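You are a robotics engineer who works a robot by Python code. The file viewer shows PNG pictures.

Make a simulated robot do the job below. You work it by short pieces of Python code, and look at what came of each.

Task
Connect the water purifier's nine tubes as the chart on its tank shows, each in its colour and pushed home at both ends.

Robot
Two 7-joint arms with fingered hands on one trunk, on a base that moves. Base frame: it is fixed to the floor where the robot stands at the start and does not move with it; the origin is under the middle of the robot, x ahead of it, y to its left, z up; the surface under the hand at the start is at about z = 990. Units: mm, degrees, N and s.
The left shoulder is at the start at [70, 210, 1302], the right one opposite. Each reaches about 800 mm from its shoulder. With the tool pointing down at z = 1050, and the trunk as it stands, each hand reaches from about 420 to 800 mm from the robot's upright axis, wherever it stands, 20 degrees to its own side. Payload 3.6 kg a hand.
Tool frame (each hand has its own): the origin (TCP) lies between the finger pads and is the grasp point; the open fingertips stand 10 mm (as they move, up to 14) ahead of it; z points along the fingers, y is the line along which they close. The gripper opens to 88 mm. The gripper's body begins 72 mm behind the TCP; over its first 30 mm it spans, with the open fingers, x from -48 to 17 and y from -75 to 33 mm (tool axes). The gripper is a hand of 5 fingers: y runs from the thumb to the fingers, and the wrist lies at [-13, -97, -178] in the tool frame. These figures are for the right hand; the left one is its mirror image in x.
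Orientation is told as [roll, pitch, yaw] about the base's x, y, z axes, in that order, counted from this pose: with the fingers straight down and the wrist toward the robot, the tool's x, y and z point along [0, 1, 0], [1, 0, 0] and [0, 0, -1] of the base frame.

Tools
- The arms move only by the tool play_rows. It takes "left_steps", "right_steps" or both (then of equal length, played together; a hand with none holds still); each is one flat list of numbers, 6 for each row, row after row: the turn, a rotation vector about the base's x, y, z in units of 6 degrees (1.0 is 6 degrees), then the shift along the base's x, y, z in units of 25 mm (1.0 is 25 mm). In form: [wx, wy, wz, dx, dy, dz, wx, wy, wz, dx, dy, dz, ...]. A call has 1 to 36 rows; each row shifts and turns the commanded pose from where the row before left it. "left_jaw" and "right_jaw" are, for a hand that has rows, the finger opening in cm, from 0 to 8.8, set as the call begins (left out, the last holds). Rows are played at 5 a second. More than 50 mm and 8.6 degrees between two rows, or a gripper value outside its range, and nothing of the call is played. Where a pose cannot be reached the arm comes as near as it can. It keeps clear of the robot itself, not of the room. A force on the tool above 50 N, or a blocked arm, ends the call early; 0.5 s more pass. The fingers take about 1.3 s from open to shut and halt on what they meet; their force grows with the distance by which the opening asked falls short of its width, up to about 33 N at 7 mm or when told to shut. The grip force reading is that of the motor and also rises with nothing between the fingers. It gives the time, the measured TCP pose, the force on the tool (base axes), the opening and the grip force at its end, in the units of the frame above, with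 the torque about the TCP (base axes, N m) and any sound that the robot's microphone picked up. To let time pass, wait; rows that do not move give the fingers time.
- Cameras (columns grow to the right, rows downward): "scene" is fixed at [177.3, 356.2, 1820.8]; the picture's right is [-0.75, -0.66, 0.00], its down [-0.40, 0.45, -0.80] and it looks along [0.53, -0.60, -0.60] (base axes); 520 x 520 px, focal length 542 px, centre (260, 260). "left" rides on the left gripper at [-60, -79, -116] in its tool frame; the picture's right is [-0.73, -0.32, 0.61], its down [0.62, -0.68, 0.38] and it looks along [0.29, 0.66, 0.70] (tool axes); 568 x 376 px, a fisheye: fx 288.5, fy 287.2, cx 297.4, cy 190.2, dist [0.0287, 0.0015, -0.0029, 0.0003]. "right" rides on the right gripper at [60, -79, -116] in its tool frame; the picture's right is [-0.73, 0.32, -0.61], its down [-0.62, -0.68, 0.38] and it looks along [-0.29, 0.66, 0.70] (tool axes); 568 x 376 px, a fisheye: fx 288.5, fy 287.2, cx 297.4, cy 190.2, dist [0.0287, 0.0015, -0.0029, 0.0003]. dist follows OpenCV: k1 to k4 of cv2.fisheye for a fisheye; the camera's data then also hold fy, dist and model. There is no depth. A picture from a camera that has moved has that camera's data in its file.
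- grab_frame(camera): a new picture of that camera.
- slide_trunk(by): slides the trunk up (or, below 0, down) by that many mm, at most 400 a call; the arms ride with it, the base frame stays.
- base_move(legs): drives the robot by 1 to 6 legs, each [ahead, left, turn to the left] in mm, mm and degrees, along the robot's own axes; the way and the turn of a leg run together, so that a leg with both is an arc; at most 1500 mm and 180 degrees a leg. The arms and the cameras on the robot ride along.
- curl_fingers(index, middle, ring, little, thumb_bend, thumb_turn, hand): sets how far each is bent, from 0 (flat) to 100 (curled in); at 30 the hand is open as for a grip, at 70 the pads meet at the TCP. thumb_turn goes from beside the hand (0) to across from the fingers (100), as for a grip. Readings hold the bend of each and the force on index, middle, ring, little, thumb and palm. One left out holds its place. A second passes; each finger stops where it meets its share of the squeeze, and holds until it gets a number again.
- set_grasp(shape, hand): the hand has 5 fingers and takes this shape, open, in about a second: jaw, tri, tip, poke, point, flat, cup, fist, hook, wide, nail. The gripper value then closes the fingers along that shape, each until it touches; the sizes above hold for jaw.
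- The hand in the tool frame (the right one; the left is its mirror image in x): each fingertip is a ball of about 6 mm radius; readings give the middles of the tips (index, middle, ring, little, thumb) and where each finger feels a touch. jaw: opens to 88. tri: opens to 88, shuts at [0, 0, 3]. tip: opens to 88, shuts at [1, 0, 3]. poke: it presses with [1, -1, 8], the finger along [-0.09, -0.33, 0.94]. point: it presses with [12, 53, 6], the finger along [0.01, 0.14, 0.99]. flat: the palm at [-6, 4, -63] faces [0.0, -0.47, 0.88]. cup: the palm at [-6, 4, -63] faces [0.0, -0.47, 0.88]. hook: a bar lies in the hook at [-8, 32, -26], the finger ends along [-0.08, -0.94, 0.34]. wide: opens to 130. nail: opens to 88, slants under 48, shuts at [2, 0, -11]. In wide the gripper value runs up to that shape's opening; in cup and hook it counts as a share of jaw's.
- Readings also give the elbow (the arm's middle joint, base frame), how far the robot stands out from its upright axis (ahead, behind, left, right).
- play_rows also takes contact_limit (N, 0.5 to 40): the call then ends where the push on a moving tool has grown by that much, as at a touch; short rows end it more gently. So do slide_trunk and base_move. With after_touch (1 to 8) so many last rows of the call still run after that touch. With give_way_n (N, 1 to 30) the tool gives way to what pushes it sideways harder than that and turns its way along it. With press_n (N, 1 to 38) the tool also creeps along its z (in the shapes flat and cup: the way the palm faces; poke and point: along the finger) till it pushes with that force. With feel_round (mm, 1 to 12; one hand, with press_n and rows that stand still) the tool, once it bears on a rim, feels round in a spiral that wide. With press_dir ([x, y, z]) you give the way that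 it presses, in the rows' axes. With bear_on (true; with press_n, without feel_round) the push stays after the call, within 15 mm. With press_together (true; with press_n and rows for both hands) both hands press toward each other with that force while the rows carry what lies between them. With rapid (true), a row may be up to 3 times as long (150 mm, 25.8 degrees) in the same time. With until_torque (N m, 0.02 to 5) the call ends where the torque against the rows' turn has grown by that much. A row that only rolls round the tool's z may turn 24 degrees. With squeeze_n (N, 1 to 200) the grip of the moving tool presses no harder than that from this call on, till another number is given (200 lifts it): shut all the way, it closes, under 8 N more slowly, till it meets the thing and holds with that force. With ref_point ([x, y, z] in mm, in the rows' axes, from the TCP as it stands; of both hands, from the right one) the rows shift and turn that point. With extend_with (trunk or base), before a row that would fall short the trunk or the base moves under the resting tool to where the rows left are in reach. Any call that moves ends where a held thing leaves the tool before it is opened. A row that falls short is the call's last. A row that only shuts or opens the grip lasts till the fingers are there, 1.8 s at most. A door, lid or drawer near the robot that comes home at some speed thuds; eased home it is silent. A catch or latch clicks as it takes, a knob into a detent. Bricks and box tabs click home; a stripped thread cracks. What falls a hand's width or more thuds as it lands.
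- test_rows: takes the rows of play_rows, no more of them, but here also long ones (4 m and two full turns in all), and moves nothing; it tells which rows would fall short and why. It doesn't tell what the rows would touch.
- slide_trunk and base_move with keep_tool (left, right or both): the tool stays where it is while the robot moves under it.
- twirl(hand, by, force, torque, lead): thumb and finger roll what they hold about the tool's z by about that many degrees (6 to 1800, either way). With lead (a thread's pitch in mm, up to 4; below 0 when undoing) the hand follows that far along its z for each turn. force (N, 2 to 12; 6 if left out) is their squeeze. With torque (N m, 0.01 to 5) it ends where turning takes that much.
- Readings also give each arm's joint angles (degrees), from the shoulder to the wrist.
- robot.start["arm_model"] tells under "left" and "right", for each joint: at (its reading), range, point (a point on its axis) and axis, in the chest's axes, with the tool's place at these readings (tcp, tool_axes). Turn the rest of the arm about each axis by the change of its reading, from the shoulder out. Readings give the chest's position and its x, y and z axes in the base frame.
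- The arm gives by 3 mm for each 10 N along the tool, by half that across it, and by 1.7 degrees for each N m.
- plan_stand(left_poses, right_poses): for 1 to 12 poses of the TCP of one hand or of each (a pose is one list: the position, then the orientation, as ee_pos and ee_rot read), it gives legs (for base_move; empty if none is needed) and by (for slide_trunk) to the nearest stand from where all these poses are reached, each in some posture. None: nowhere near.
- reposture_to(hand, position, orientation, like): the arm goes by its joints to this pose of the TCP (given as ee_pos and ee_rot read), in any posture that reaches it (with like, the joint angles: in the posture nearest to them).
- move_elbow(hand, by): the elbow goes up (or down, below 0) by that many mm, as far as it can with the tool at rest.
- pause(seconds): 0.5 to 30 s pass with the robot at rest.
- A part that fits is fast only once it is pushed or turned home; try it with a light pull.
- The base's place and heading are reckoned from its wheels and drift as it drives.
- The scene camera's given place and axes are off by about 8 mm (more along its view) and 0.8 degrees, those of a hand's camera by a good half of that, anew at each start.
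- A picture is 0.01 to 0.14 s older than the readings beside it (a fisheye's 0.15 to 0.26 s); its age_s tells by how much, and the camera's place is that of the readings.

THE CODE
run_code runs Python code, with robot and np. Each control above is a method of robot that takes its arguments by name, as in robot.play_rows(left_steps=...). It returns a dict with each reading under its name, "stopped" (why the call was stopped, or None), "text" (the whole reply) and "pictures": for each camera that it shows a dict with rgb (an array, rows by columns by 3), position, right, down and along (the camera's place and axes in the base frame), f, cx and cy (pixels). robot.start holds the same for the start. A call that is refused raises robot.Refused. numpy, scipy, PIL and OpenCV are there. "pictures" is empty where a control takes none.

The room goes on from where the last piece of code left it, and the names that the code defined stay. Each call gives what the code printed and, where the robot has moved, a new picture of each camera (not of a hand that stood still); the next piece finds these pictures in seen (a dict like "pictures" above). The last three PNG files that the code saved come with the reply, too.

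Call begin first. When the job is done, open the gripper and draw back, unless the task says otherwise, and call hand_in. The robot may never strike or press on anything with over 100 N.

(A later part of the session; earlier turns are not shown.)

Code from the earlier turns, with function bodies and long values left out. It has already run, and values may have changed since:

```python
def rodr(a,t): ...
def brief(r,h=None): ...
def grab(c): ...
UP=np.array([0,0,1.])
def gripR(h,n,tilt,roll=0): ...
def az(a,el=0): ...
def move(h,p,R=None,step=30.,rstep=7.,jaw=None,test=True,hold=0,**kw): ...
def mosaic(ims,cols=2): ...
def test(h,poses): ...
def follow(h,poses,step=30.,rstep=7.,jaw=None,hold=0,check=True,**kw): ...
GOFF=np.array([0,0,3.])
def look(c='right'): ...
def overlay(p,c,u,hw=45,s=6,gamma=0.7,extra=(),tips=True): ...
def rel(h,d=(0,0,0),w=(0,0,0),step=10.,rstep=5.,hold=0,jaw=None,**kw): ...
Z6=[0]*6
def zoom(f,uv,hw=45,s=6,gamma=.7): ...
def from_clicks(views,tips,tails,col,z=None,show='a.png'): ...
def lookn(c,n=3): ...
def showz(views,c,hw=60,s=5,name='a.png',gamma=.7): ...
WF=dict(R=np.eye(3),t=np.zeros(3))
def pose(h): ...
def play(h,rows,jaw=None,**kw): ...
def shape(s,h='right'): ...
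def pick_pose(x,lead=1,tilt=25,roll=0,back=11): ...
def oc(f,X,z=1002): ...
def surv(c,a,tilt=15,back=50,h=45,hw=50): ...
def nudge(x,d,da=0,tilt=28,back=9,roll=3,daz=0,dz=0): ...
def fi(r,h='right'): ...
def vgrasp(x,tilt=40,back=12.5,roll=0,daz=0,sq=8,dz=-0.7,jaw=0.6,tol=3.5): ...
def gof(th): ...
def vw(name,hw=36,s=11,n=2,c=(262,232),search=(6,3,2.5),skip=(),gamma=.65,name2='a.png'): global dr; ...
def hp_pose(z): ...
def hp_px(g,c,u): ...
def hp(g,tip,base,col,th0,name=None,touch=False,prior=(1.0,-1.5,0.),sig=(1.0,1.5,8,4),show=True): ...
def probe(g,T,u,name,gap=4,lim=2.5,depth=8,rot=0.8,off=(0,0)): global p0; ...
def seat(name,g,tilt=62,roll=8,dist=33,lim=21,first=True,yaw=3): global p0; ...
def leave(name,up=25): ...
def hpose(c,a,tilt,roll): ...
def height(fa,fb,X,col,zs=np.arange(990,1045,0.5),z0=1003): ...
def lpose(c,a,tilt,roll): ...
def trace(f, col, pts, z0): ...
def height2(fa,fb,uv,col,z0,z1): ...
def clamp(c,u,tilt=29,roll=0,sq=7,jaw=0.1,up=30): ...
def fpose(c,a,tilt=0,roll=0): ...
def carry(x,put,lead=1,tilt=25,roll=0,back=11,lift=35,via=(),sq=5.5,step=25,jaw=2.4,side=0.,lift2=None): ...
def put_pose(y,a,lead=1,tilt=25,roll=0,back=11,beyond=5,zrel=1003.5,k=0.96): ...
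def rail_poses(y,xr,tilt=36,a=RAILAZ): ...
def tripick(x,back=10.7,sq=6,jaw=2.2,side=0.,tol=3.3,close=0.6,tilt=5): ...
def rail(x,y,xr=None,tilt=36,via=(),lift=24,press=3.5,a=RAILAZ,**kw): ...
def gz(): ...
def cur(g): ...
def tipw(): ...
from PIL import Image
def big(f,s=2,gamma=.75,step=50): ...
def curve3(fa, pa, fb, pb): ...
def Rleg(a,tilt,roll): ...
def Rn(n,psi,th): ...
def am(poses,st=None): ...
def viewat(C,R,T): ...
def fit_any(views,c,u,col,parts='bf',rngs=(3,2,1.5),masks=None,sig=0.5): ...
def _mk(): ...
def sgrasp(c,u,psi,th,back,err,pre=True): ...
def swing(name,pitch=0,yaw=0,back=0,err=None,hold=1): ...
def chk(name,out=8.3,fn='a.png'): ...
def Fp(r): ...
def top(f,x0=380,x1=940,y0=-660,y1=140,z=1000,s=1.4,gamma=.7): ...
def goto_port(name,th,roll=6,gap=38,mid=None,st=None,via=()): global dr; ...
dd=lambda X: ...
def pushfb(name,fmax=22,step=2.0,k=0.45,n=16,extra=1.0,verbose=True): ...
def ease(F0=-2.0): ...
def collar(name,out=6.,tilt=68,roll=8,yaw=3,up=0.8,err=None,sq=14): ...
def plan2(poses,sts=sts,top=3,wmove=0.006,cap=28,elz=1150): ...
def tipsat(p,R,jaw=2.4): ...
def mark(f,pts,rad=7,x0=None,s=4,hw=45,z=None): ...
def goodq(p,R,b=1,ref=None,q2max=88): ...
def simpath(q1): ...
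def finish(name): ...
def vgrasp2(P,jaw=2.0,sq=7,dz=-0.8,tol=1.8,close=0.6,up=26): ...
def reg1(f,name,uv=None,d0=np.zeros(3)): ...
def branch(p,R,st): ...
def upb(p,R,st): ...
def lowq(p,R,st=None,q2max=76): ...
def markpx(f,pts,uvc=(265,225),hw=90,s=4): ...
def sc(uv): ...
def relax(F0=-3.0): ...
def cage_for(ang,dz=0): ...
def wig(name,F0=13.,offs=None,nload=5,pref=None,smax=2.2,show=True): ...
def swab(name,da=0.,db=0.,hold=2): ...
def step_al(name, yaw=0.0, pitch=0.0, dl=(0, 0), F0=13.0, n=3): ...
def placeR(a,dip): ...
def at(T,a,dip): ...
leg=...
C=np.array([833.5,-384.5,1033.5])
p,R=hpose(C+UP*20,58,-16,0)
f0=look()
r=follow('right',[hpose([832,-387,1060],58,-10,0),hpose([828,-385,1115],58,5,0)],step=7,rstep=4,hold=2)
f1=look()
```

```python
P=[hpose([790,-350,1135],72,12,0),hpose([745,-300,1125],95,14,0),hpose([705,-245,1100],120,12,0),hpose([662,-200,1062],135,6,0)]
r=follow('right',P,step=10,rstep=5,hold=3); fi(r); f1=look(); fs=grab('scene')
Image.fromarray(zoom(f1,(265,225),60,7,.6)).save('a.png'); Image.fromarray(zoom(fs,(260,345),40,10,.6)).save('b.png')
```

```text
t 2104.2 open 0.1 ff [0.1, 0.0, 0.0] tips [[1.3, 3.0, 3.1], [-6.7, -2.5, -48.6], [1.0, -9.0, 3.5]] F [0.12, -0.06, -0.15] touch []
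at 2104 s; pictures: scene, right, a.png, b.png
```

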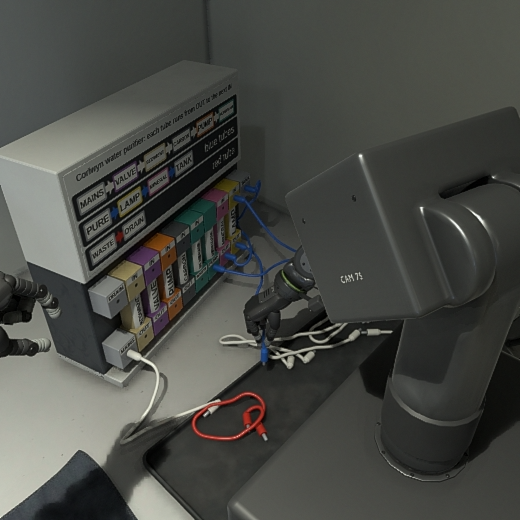

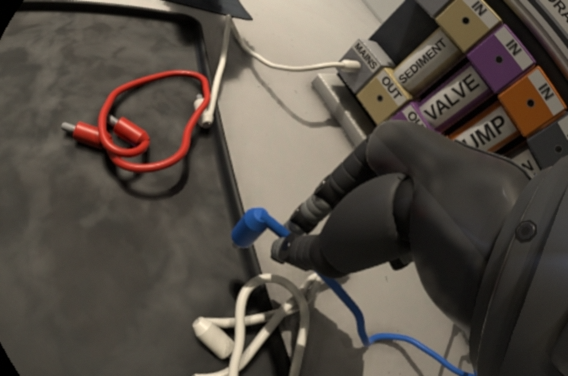

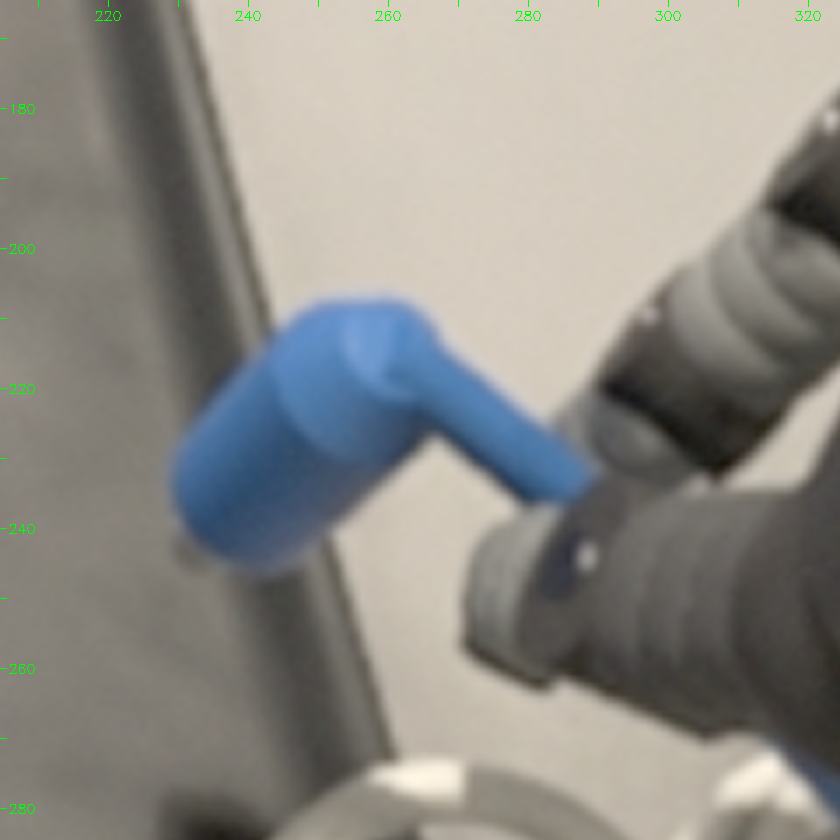

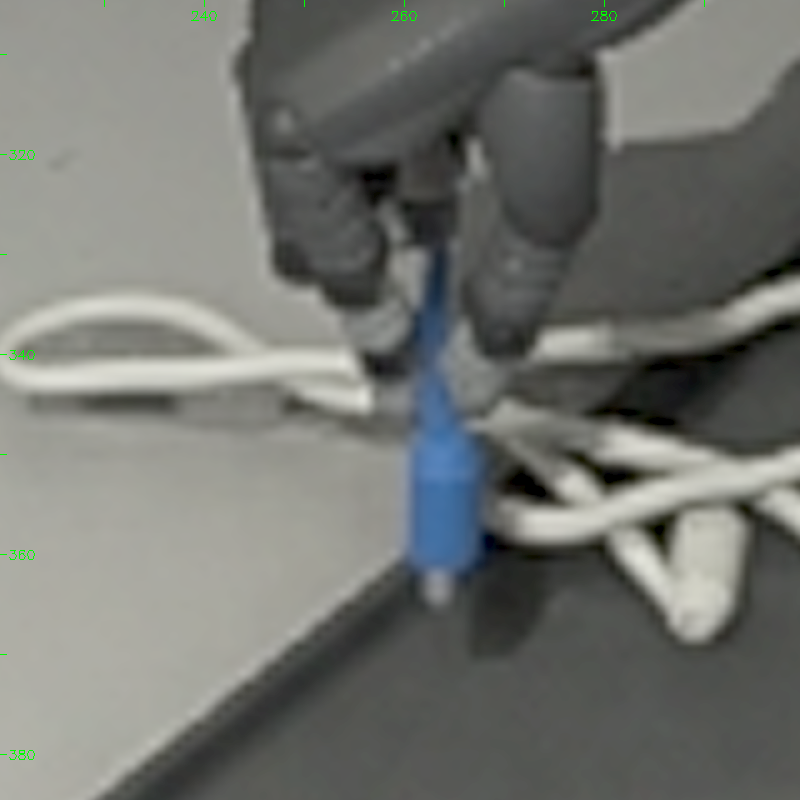

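```python
c0=gz()
r=follow('right',[hpose(c0+[-8,5,-12],135,6,0)],step=6)
r=follow('right',[hpose(c0+[-8,5,-31],135,6,0),hpose(c0+[-1,2,-36],135,4,0)],step=3,hold=2,contact_limit=2.5); fi(r); f1=look(); print(gz())
r=play('right',[Z6]*3,jaw=0.7,squeeze_n=200); r=play('right',[Z6]*4,jaw=1.6)
r=rel('right',(3,-3,45),step=8,hold=1)
c=np.array([640,-182,1008.]); V=[]
for cc,a,t,ro in (((685,-215,1062),150,15,0),((640,-240,1062),80,10,0)):
    r=follow('right',[hpose(cc,a,t,ro)],hold=2); V.append(look())
showz(V,c,hw=50,s=6); brief(r,'right')
```

```text
t 2110.7 open 0.1 ff [0.0, 0.0, 0.0] tips [[1.3, 3.0, 3.1], [-6.7, -2.5, -48.6], [1.0, -9.0, 3.5]] F [-0.27, 0.26, 1.21] touch [] 
[ 661.6 -198.1 1027.2]
right pos [621.1, -258.0, 1065.1] rot [10.0, 0.4, -12.2] F [-0.1, 0.1, -0.6] open 15.9 grip 0.0 q [78.0, 83.6, -107.4, 122.6, 35.6, -41.9, 79.0] elbow [297.7, -432.8, 1364.5]
stopped None base [187.2, 84.7, -1.9] out [481.0, 267.0, 556.0, 579.0] chest [190.4, 83.3, 1383.8]
at 2119 s; pictures: scene, right, a.png
```

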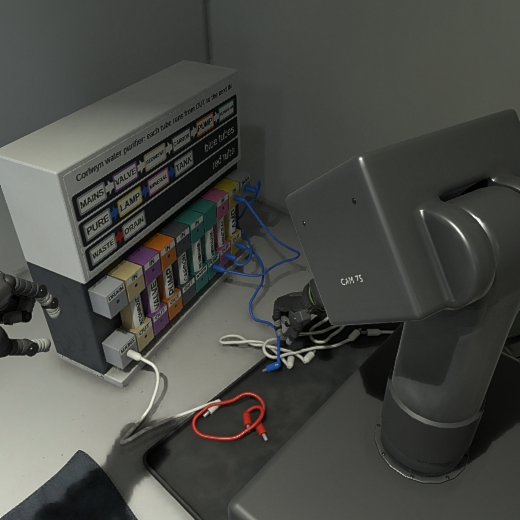

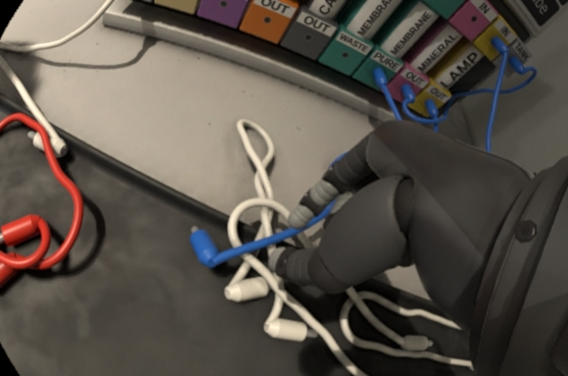

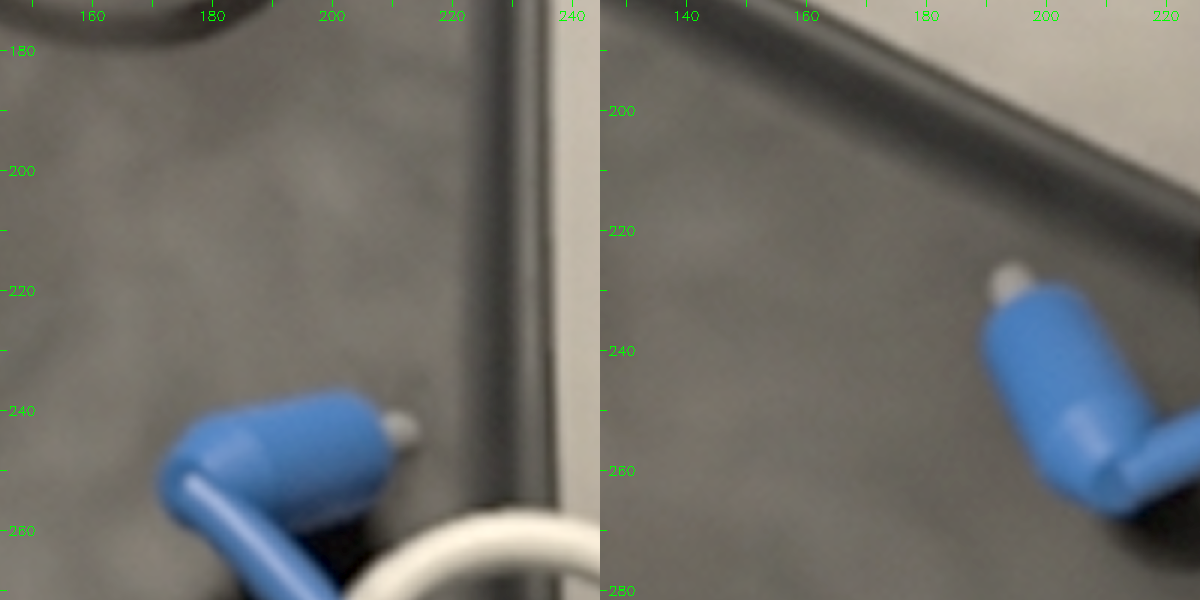

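```python
x=from_clicks(V,[(213,243.2),(193.8,227)],[(176,251.5),(211.5,262)],'b')
u=az(x[3],x[4]); tail=x[:3]-28*u; print('tail',tail.round(1),'tip',(x[:3]+13*u).round(1))
cg=x[:3]-7*u; p,R=hpose(cg,x[3]+12,0,0); T=tipsat(p,R,2.0); print(np.round(T,1))
Image.fromarray(mark(V[1],[ (T[0]+T[1])/2,T[2]],z=1015)).save('b.png'); am([(p,R)])
```

```text
len 41.1 plug [ 644.6 -197.3 1002.    33.7  -36.7] [43, 45] 0.23
tail [ 626.  -209.8 1018.7] tip [ 653.3 -191.5  994.2]
[[ 656.7 -206.9 1006.2]
 [ 646.9 -217.  1006.2]
 [ 628.2 -188.9 1006.2]]
[ 640. -200. 1009.] (7, [94, 51, -136, 118, -145, 74, -46], [475, -346, 1378]) (7, [94, 51, -136, 118, 35, -74, 134], [475, -346, 1378])
at 2119 s; pictures: a.png, b.png
```

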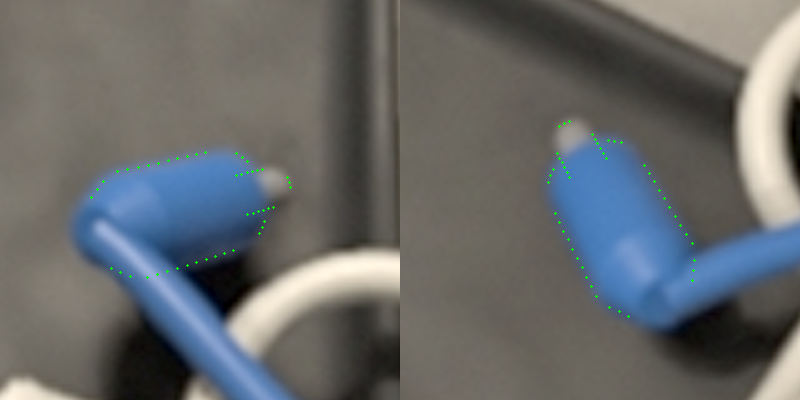

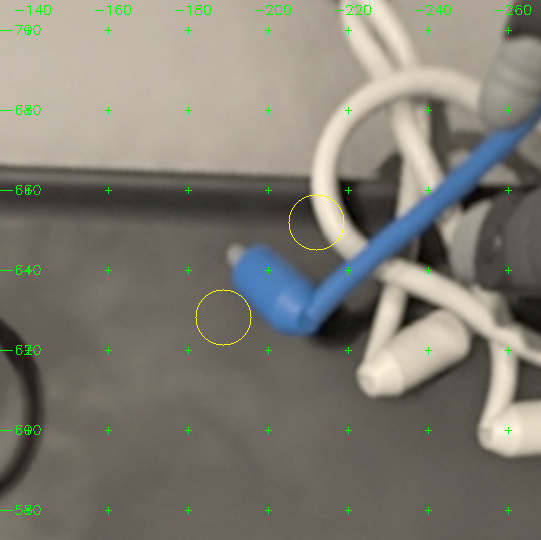

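```python
x[2]+=2.3; cg=x[:3]-8*u; tail=x[:3]-28*u
p,R=hpose(cg,48,3,0); P=[(p+UP*35,R),(p+UP*15,R)]
print(test('right',P+[(p,R)]))
r=follow('right',P,hold=1,jaw=1.9); brief(r,'right')
r=move('right',p,R,step=2,contact_limit=2,test=False,hold=1); print(gz(),cg.round(1)); fi(r); f0=look()
Image.fromarray(overlay(f0,x[:3],u,hw=50,s=8)).save('a.png')
```

```text
True
right pos [621.3, -217.5, 1027.0] rot [2.7, 0.2, -43.9] F [-0.5, 0.2, 0.4] open 18.6 grip 0.0 q [75.9, 61.7, -112.3, 122.1, 27.8, -79.3, 121.8] elbow [402.5, -391.5, 1338.1]
stopped None base [187.2, 84.7, -1.9] out [476.0, 267.0, 557.0, 539.0] chest [191.6, 83.3, 1390.4]
[ 639.8 -200.6 1013.2] [ 639.3 -200.9 1009.1]
t 2123.0 open 18.7 ff [0.1, 0.0, 0.0] tips [[0.3, 15.6, 2.4], [-7.2, -2.4, -39.5], [-0.1, -15.8, 2.0]] F [0.2, 0.6, 1.4] touch [] stopped in row 8 (right h
at 2123 s; pictures: scene, right, a.png
```

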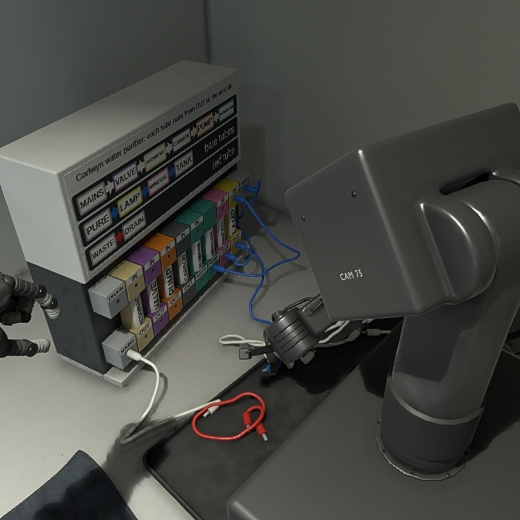

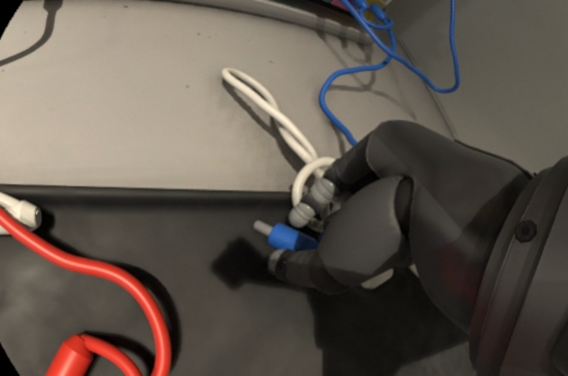

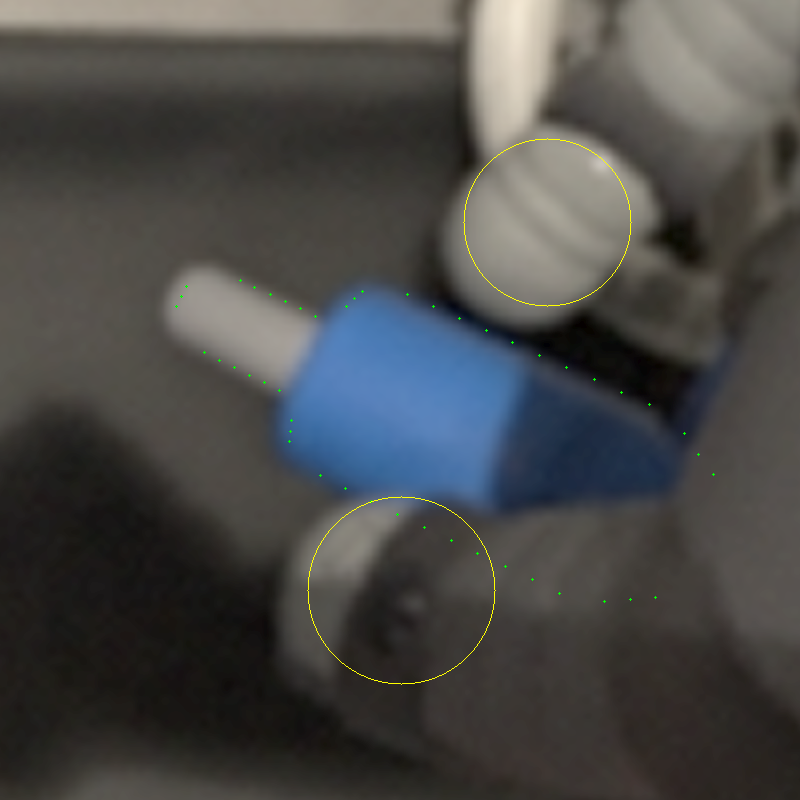

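```python
def about(da,dz=0,a0=48,t=3): return hpose(tail+rodr(UP,np.radians(da))@(cg-tail)+UP*dz,a0+da*0.9,t,0)
r=follow('right',[about(15,3.5),about(32,0)],step=3,rstep=5,hold=1,check=False,contact_limit=3); fi(r); f0=look()
r=play('right',[Z6]*6,jaw=0.4,squeeze_n=4); fi(r); f1=look()
Image.fromarray(mosaic([zoom(v,(280,235),50,6,.6) for v in (f0,f1)],2)).save('a.png')
```

```text
t 2124.9 open 19.7 ff [1.3, 0.0, 0.0] tips [[-0.3, 16.2, 3.3], [-7.2, -2.4, -39.5], [-0.1, -15.8, 2.0]] F [1.0, -0.8, 1.4] touch [[-0.1, 11.5, 6.5]] 
t 2127.2 open 10.3 ff [3.5, 0.0, 1.0] tips [[0.5, 8.6, 3.3], [-6.5, -2.4, -45.8], [0.5, -6.7, 1.1]] F [1.27, 0.16, 2.32] touch [[0.6, 6.3, 6.2], [-2.4, -3.0, 5.1]]
at 2127 s; pictures: scene, right, a.png
```

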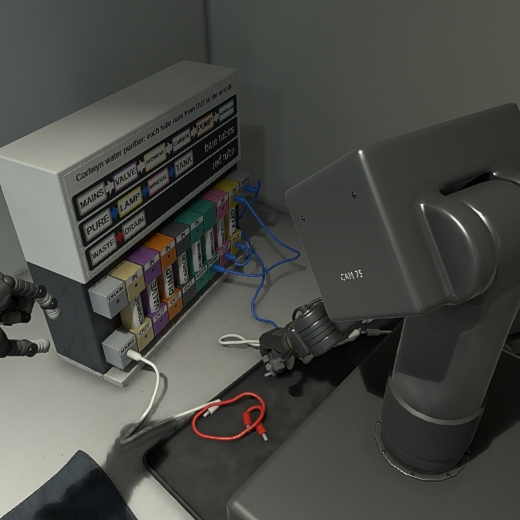

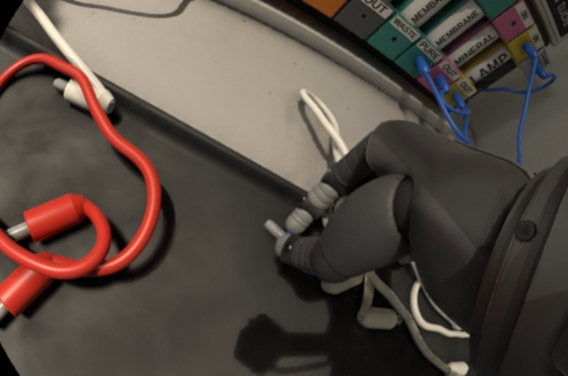

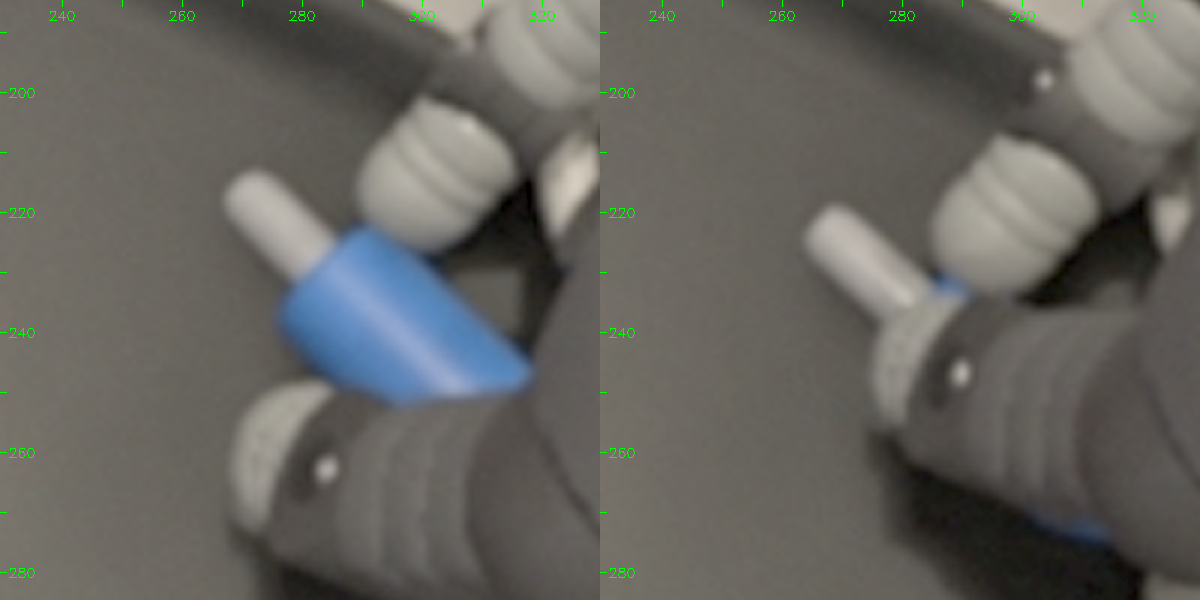

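```python
r=play('right',[Z6]*4,jaw=2.2,squeeze_n=200); r=rel('right',UP*45,step=8,hold=1)
c=np.array([630,-195,1008.]); V=[]
for cc,a,t,ro in (((640,-240,1062),80,10,0),((685,-215,1062),150,15,0)):
    r=follow('right',[hpose(cc,a,t,ro)],hold=2); V.append(look())
V=V[::-1]; showz(V,c,hw=50,s=6); brief(r,'right')
```

```text
right pos [667.0, -234.4, 1064.4] rot [15.0, 0.2, 58.2] F [-0.6, 0.1, -0.8] open 19.7 grip 0.1 q [79.2, 63.3, -104.4, 81.2, 132.4, -52.5, -59.7] elbow [403.1, -395.9, 1356.7]
stopped None base [187.2, 84.7, -1.9] out [559.0, 267.0, 557.0, 537.0] chest [191.8, 84.2, 1394.4]
at 2135 s; pictures: scene, right, a.png
```

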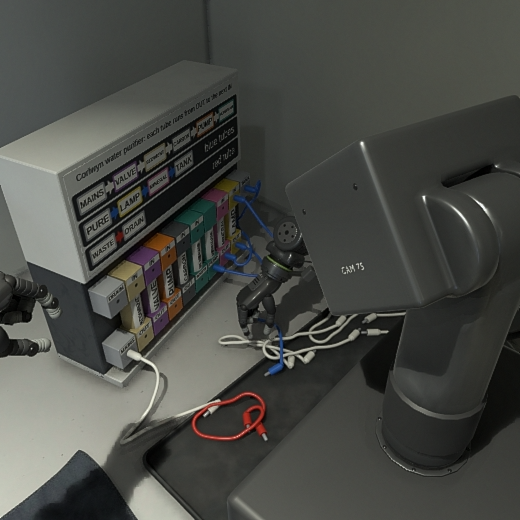

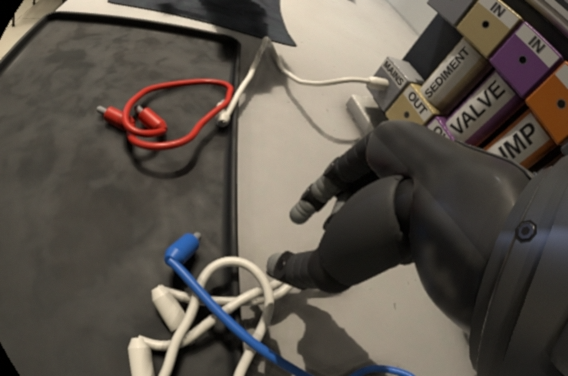

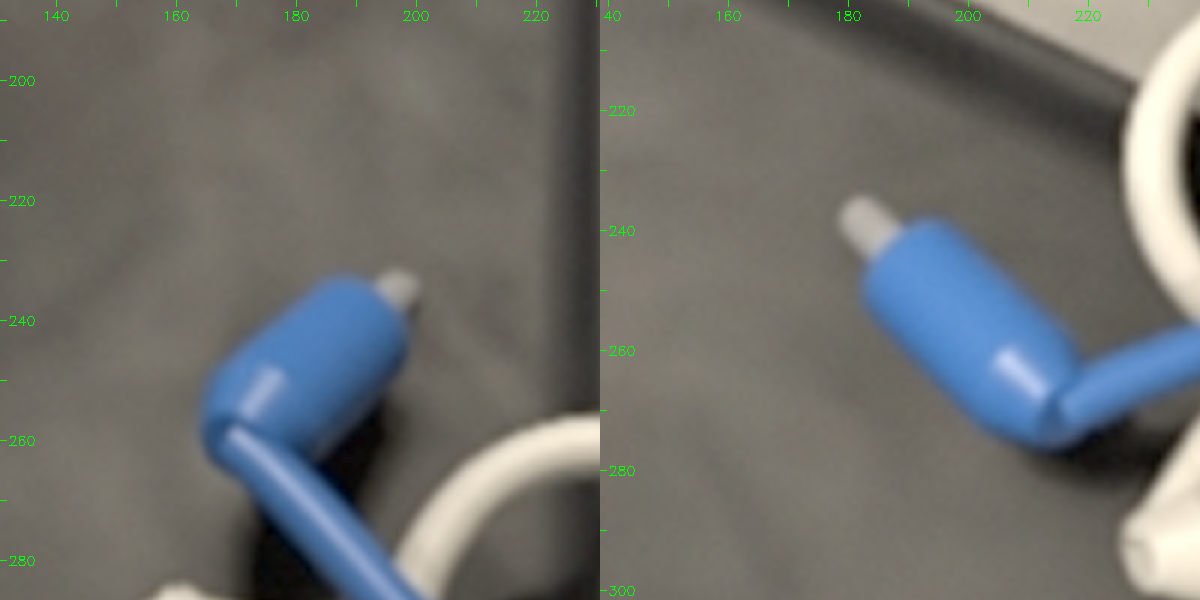

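```python
x=from_clicks(V,[(198,233.5),(181,236.5)],[(169,259),(215.5,270.5)],'b')
u=az(x[3],x[4]); tipz=(x[:3]+13*u)[2]; x[2]+=0.7*(997.3-tipz); tail=x[:3]-28*u; cg=x[:3]-10*u; print('tail',tail.round(1),'tipz',round(tipz,1))
p,R=hpose(cg,x[3]+8,-18,0); P=[hpose([640,-205,1062],100,-5,0),(p+UP*35,R),(p+UP*15,R)]
am([(p,R)]); r=follow('right',P,hold=1,jaw=2.0); brief(r,'right')
r=move('right',p-UP*0.5,R,step=2,contact_limit=2,test=False,hold=1); print(gz(),cg.round(1)); fi(r); f0=look()
Image.fromarray(overlay(f0,x[:3],u,hw=50,s=8)).save('a.png')
```

```text
len 41.0 plug [ 636.1 -194.8 1001.3   53.8  -32.1] [44, 47] 0.31
tail [ 622.1 -214.  1018.2] tipz 994.4
[ 632. -201. 1012.] (3, [94, 43, -139, 116, -142, 78, -63], [503, -316, 1390]) (3, [94, 43, -139, 116, 38, -78, 117], [503, -316, 1390])
right pos [613.5, -217.2, 1025.3] rot [-18.3, -0.2, -30.0] F [0.2, 0.5, -0.1] open 18.1 grip 0.0 q [100.6, 43.1, -141.8, 120.6, 41.3, -79.6, 117.0] elbow [478.0, -331.1, 1399.5]
stopped None base [187.2, 84.7, -1.9] out [480.0, 267.0, 557.0, 482.0] chest [192.8, 84.2, 1379.4]
[ 631.3 -201.7 1008.2] [ 631.1 -201.6 1008.7]
t 2141.1 open 18.1 ff [0.0, 0.1, 0.0] tips [[0.4, 15.5, 3.4], [-6.8, -3.0, -39.9], [0.9, -17.5, 3.6]] F [0.2, -0.3, 0.0] touch []
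at 2141 s; pictures: scene, right, a.png
```

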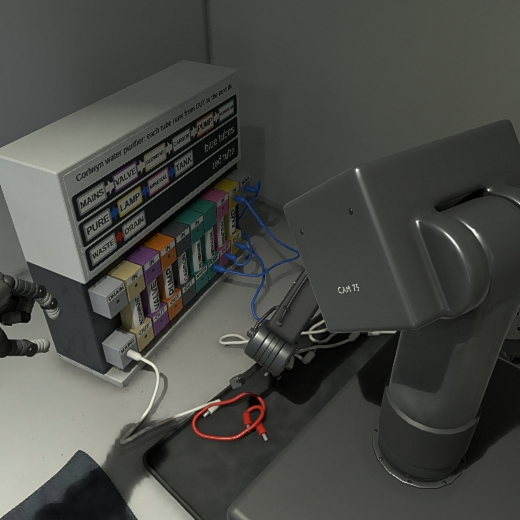

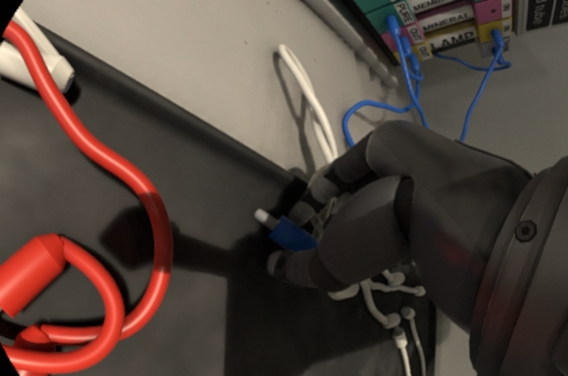

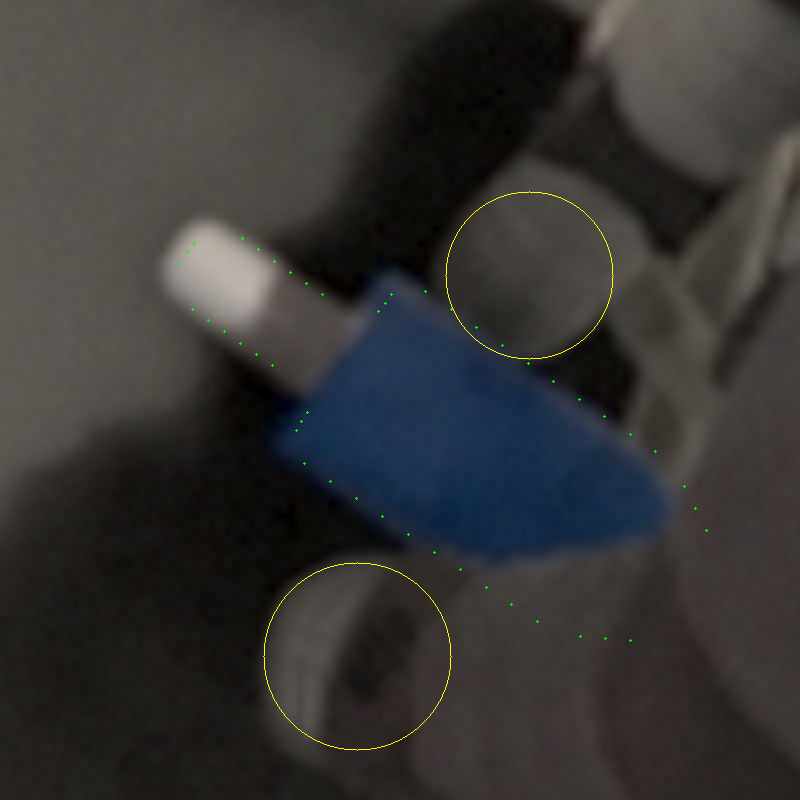

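```python
r=play('right',[Z6]*6,jaw=0.4,squeeze_n=4.5); fi(r); assert r['right_finger forces'][4]>2
a0=x[3]+8
def about(da,dz=0,t=-18): return hpose(tail+rodr(UP,np.radians(da))@(cg-tail)+UP*dz+np.array([0,3,0])*da/88,a0+da*0.95,t,0)
r=follow('right',[about(da,2.5) for da in (10,30,50,70,88)],step=5,rstep=7,hold=1,check=False); r=rel('right',UP*-2.5,hold=1); fi(r); f1=look()
r=play('right',[Z6]*4,jaw=2.2,squeeze_n=200); r=rel('right',UP*45,step=8,hold=1)
c=np.array([608,-198,1008.]); V=[]
for cc,a,t,ro in (((655,-230,1062),150,15,0),((610,-252,1062),80,10,0)):
    r=follow('right',[hpose(cc,a,t,ro)],hold=2); V.append(look())
showz(V,c,hw=50,s=6); brief(r,'right')
```

```text
t 2142.8 open 8.3 ff [4.9, 0.0, 4.9] tips [[1.4, 10.4, 4.6], [-7.3, -3.5, -47.1], [0.2, -11.2, 3.4]] F [-0.16, -0.12, 0.08] touch [[1.0, 7.2, 4.1], [0.2, -7.3, 3.4]] 
t 2146.9 open 8.0 ff [4.7, 0.0, 4.9] tips [[1.4, 10.4, 4.6], [-6.7, -2.6, -46.6], [0.7, -11.5, 2.7]] F [0.3, -0.1, 0.4] touch [[1.6, 7.1, 4.5], [1.0, -7.0, 3.3]] 
right pos [589.6, -268.4, 1065.1] rot [10.0, -0.1, -12.0] F [0.5, -0.4, 0.3] open 19.6 grip 0.1 q [113.4, 92.1, -140.7, 128.9, 37.5, -42.8, 73.5] elbow [256.7, -433.0, 1346.8]
stopped None base [187.2, 84.7, -1.9] out [457.0, 267.0, 557.0, 585.0] chest [190.1, 82.9, 1365.2]
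at 2155 s; pictures: scene, right, a.png
```

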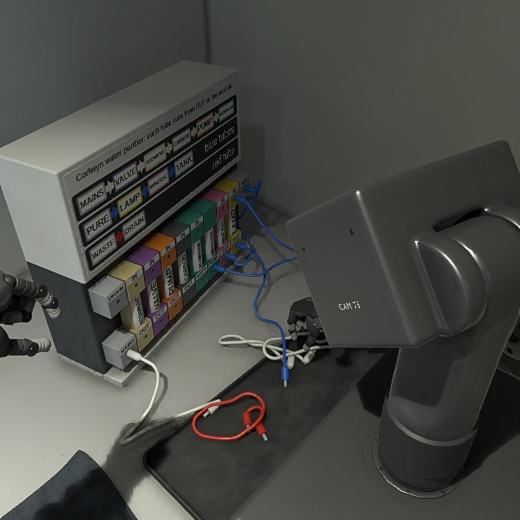

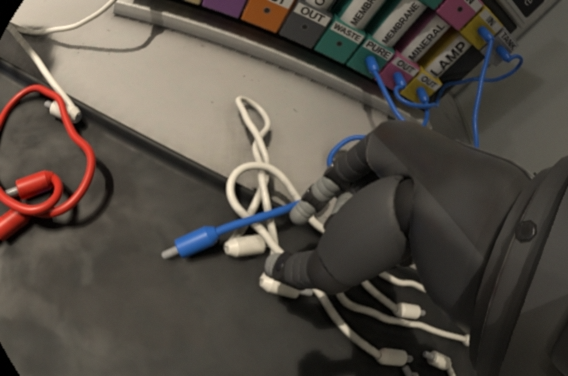

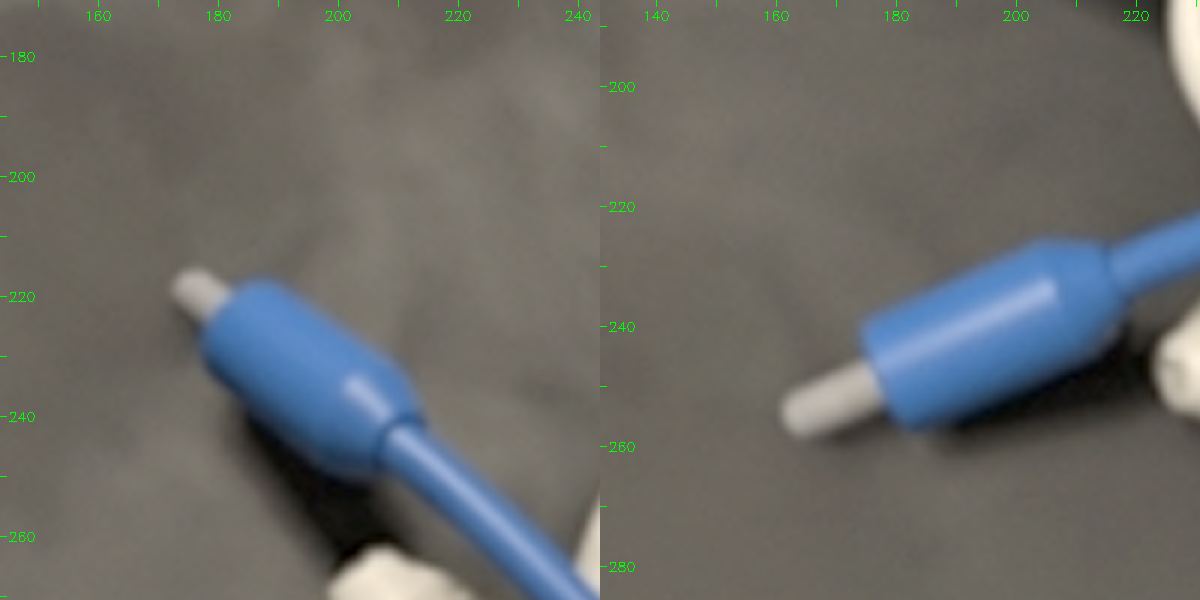

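```python
x=from_clicks(V,[(174,217.2),(161.5,255.5)],[(211,243),(218,231)],'b')
u=az(x[3],x[4]); tipz=(x[:3]+13*u)[2]; x[2]+=0.7*(997.3-tipz); print('tipz',round(tipz,1))
def penpose(x,th=68,back=16.5,roll=-15,deep=0.):
    u=az(x[3],x[4]); R=gripR('right',u,th,roll); upv=np.cross(R[:,1],u); return x[:3]-back*u-R@GOFF-deep*upv,R
p,R=penpose(x,68,16.5,-16,0.3); G=(p,R); print(np.round(tipsat(p,R,2.0),1)); am([G])
play('right',[Z6],squeeze_n=200); shape('tri')
r=follow('right',[(p+UP*50,R)],hold=1,jaw=2.0); r=move('right',p+UP*22,R,hold=2,test=False); f0=look(); brief(r,'right')
r=move('right',p+UP*10,R,step=3,hold=1,test=False,contact_limit=2); f1=look()
Image.fromarray(mosaic([overlay(v,x[:3],u,hw=42,s=7) for v in (f0,f1)],2)).save('b.png'); fi(r); print(r['right_fingertips'])
```

```text
len 42.4 plug [ 602.2 -199.1 1002.6  130.4  -29.9] [47, 47] 0.35
tipz 996.1
[[ 617.4 -195.1 1019.5]
 [ 627.1 -201.  1011.3]
 [ 601.  -222.  1007.5]]
[ 613. -212. 1014.] (23, [75, 67, -118, 77, -7, 58, 97], [399, -393, 1316]) (17, [35, 67, -61, 77, 145, -64, -66], [358, -393, 1258])
right pos [593.6, -229.3, 1035.9] rot [37.3, -13.6, 46.7] F [0.1, 0.0, -0.3] open 19.1 grip 0.1 q [67.2, 71.0, -103.9, 81.5, 163.2, -58.2, -75.0] elbow [356.2, -411.6, 1315.8]
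stopped None base [187.2, 84.7, -1.9] out [489.0, 267.0, 559.0, 555.0] chest [191.7, 83.1, 1371.8]
t 2161.6 open 19.1 ff [0.0, 0.1, 0.1] tips [[6.8, 15.6, 3.5], [-6.8, 16.1, 3.8], [-0.6, -15.8, 1.7]] F [0.3, -0.1, 0.3] touch [] 
[[6.8, 15.6, 3.5], [-6.8, 16.1, 3.8], [-21.2, -5.9, -45.9], [-31.5, -6.5, -52.7], [-0.6, -15.8, 1.7]]
at 2162 s; pictures: scene, right, a.png, b.png
```

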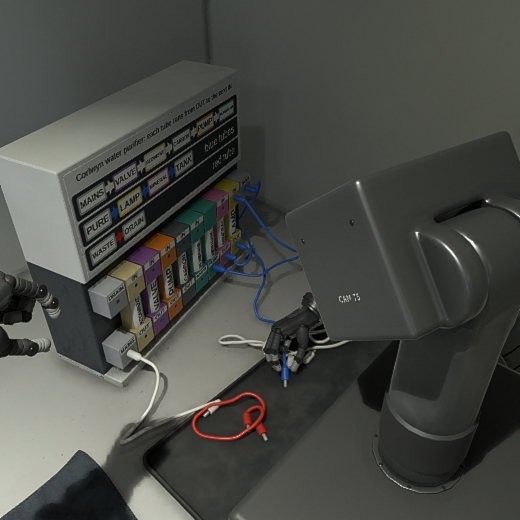

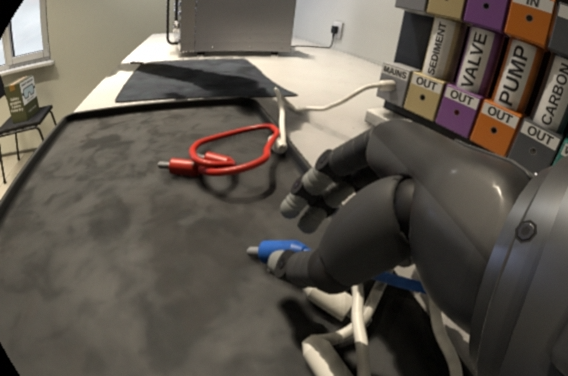

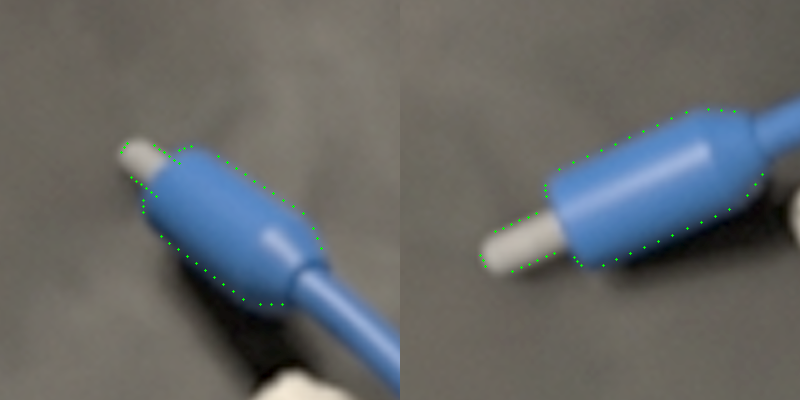

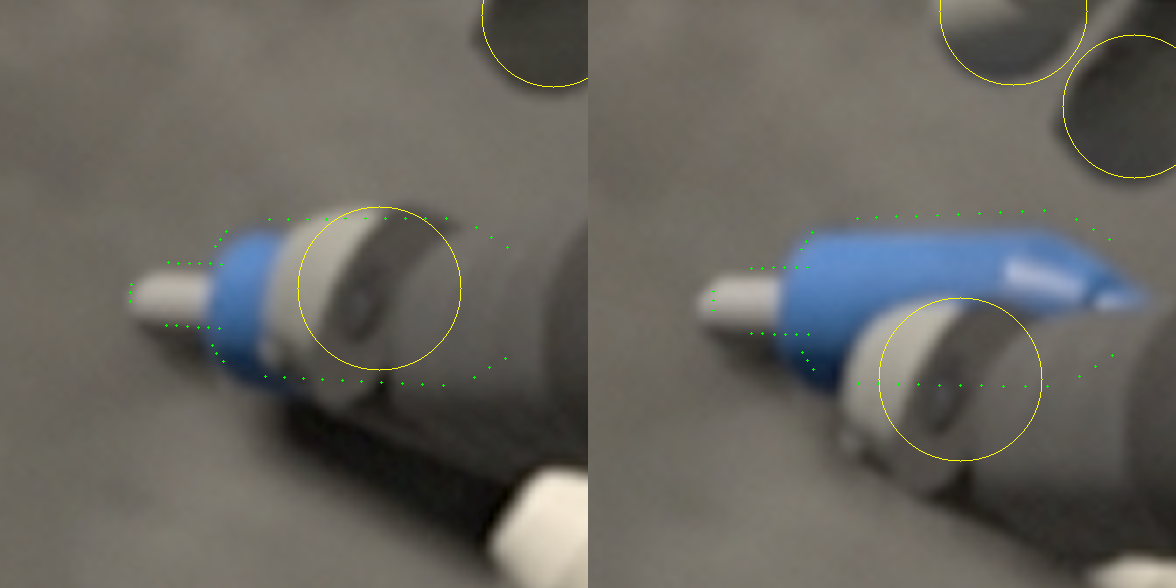

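```python
upv=np.cross(R[:,1],u); corr=1.3*u-1.2*(0.84*R[:,1]+0.54*upv); p2=p+corr
r=move('right',p2,R,step=2,hold=2,test=False,contact_limit=2); fi(r); print((pose('right')[0]-p2).round(1)); f0=lookn('right',2)
Image.fromarray(overlay(f0,x[:3]+corr,u,hw=42,s=10)).save('a.png')
```

```text
t 2163.6 open 19.6 ff [0.1, 0.0, 0.0] tips [[6.8, 15.6, 3.5], [-6.8, 16.1, 3.8], [-0.8, -15.9, 2.7]] F [0.4, -0.1, 0.6] touch [] stopped in row 7 (right h
[ 1.6 -0.1  1.4]
at 2164 s; pictures: scene, right, a.png
```

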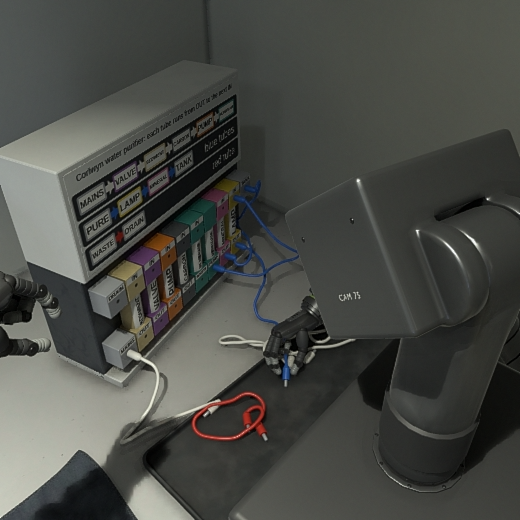

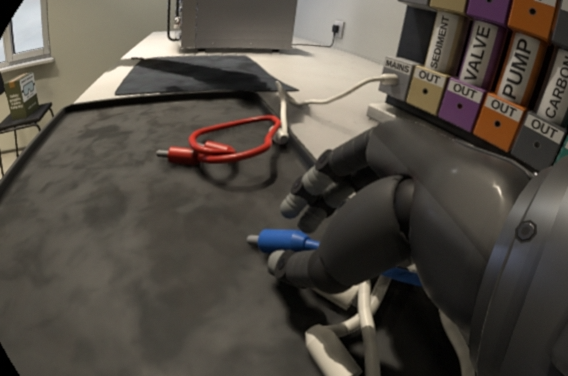

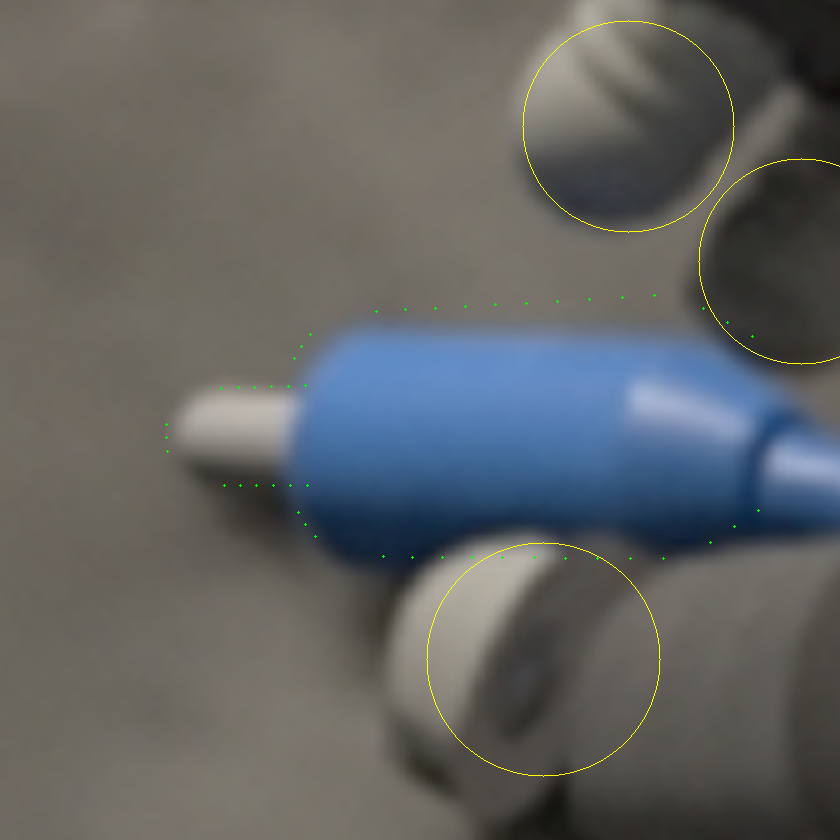

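```python
r=rel('right',(-1.8,0.3,-3.2),step=1.2,hold=2,contact_limit=3.5); fi(r); print((pose('right')[0]-p2).round(1)); f0=lookn('right',2)
c2,u2=x[:3]+corr,az(x[3],-25); c2=x[:3]+corr+13*u-13*u2
Image.fromarray(overlay(f0,c2,u2,hw=42,s=10)).save('a.png')
pp,RR=pose('right'); print([np.round(RR.T@(c2-k*u2-pp),1) for k in (14,16.5,19)])
```

```text
t 2165.8 open 19.6 ff [0.0, 0.0, 0.0] tips [[6.8, 15.6, 3.5], [-6.8, 16.1, 3.8], [-0.8, -15.9, 2.7]] F [1.07, -1.37, 5.71] touch [] stopped in row 6 (right h
[ 0.6 -1.   1.8]
[array([-0.9, -0.7,  8.3]), array([-2.1, -0.7,  6.1]), array([-3.2, -0.8,  3.8])]
at 2166 s; pictures: scene, a.png
```

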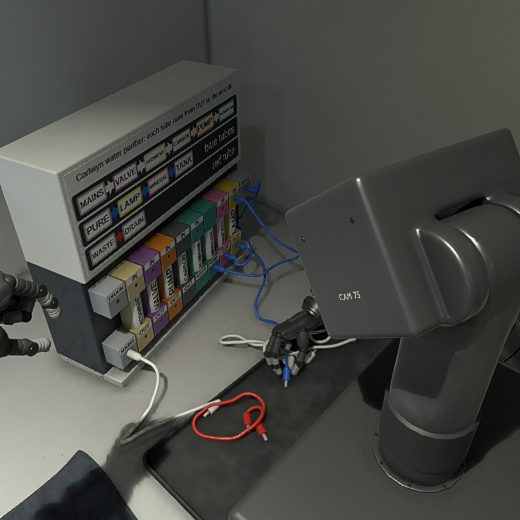

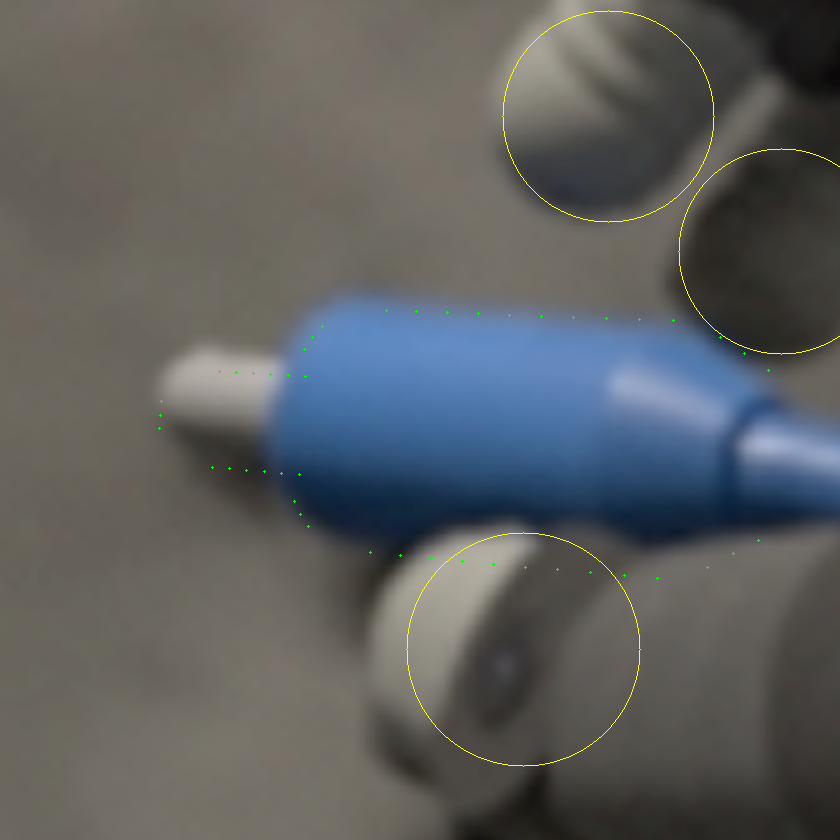

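```python
r=play('right',[Z6]*4); print({k:v for k,v in r.items() if 'right' in k and ('orque' in k or 'orce' in k)})
F1=np.array(r['right_mean force']); M1=np.array([v for k,v in r.items() if 'right' in k and 'orque' in k][-1]); pp,RR=pose('right')
r=rel('right',UP*4,step=2,hold=4); F0=np.array(r['right_mean force']); M0=np.array([v for k,v in r.items() if 'right' in k and 'orque' in k][-1])
dF=WF['R']@(F1-F0); dM=WF['R']@(M1-M0)*1000; rr=np.cross(dF,dM)/(dF@dF); print(dF,dM,'contact',(pp+rr).round(),'tool',(RR.T@rr).round(), (RR.T@dF).round(1))
```

```text
{'right_wrist_force': [-0.1, 0.2, 2.8], 'right_mean force': [0.06, 0.27, 1.94], 'right_grasp_force': 0.2, 'right_finger forces': [0.0, 0.1, 0.0, 0.0, 0.1, 0.0]}
Traceback (most recent call last):
  File "code407", line 2, in <module>
    F1=np.array(r['right_mean force']); M1=np.array([v for k,v in r.items() if 'right' in k and 'orque' in k][-1]); pp,RR=pose('right')
                                                    ~~~~~~~~~~~~~~~~~~~~~~~~~~~~~~~~~~~~~~~~~~~~~~~~~~~~~~~~~^^^^
IndexError: list index out of range
at 2167 s; pictures: scene
```

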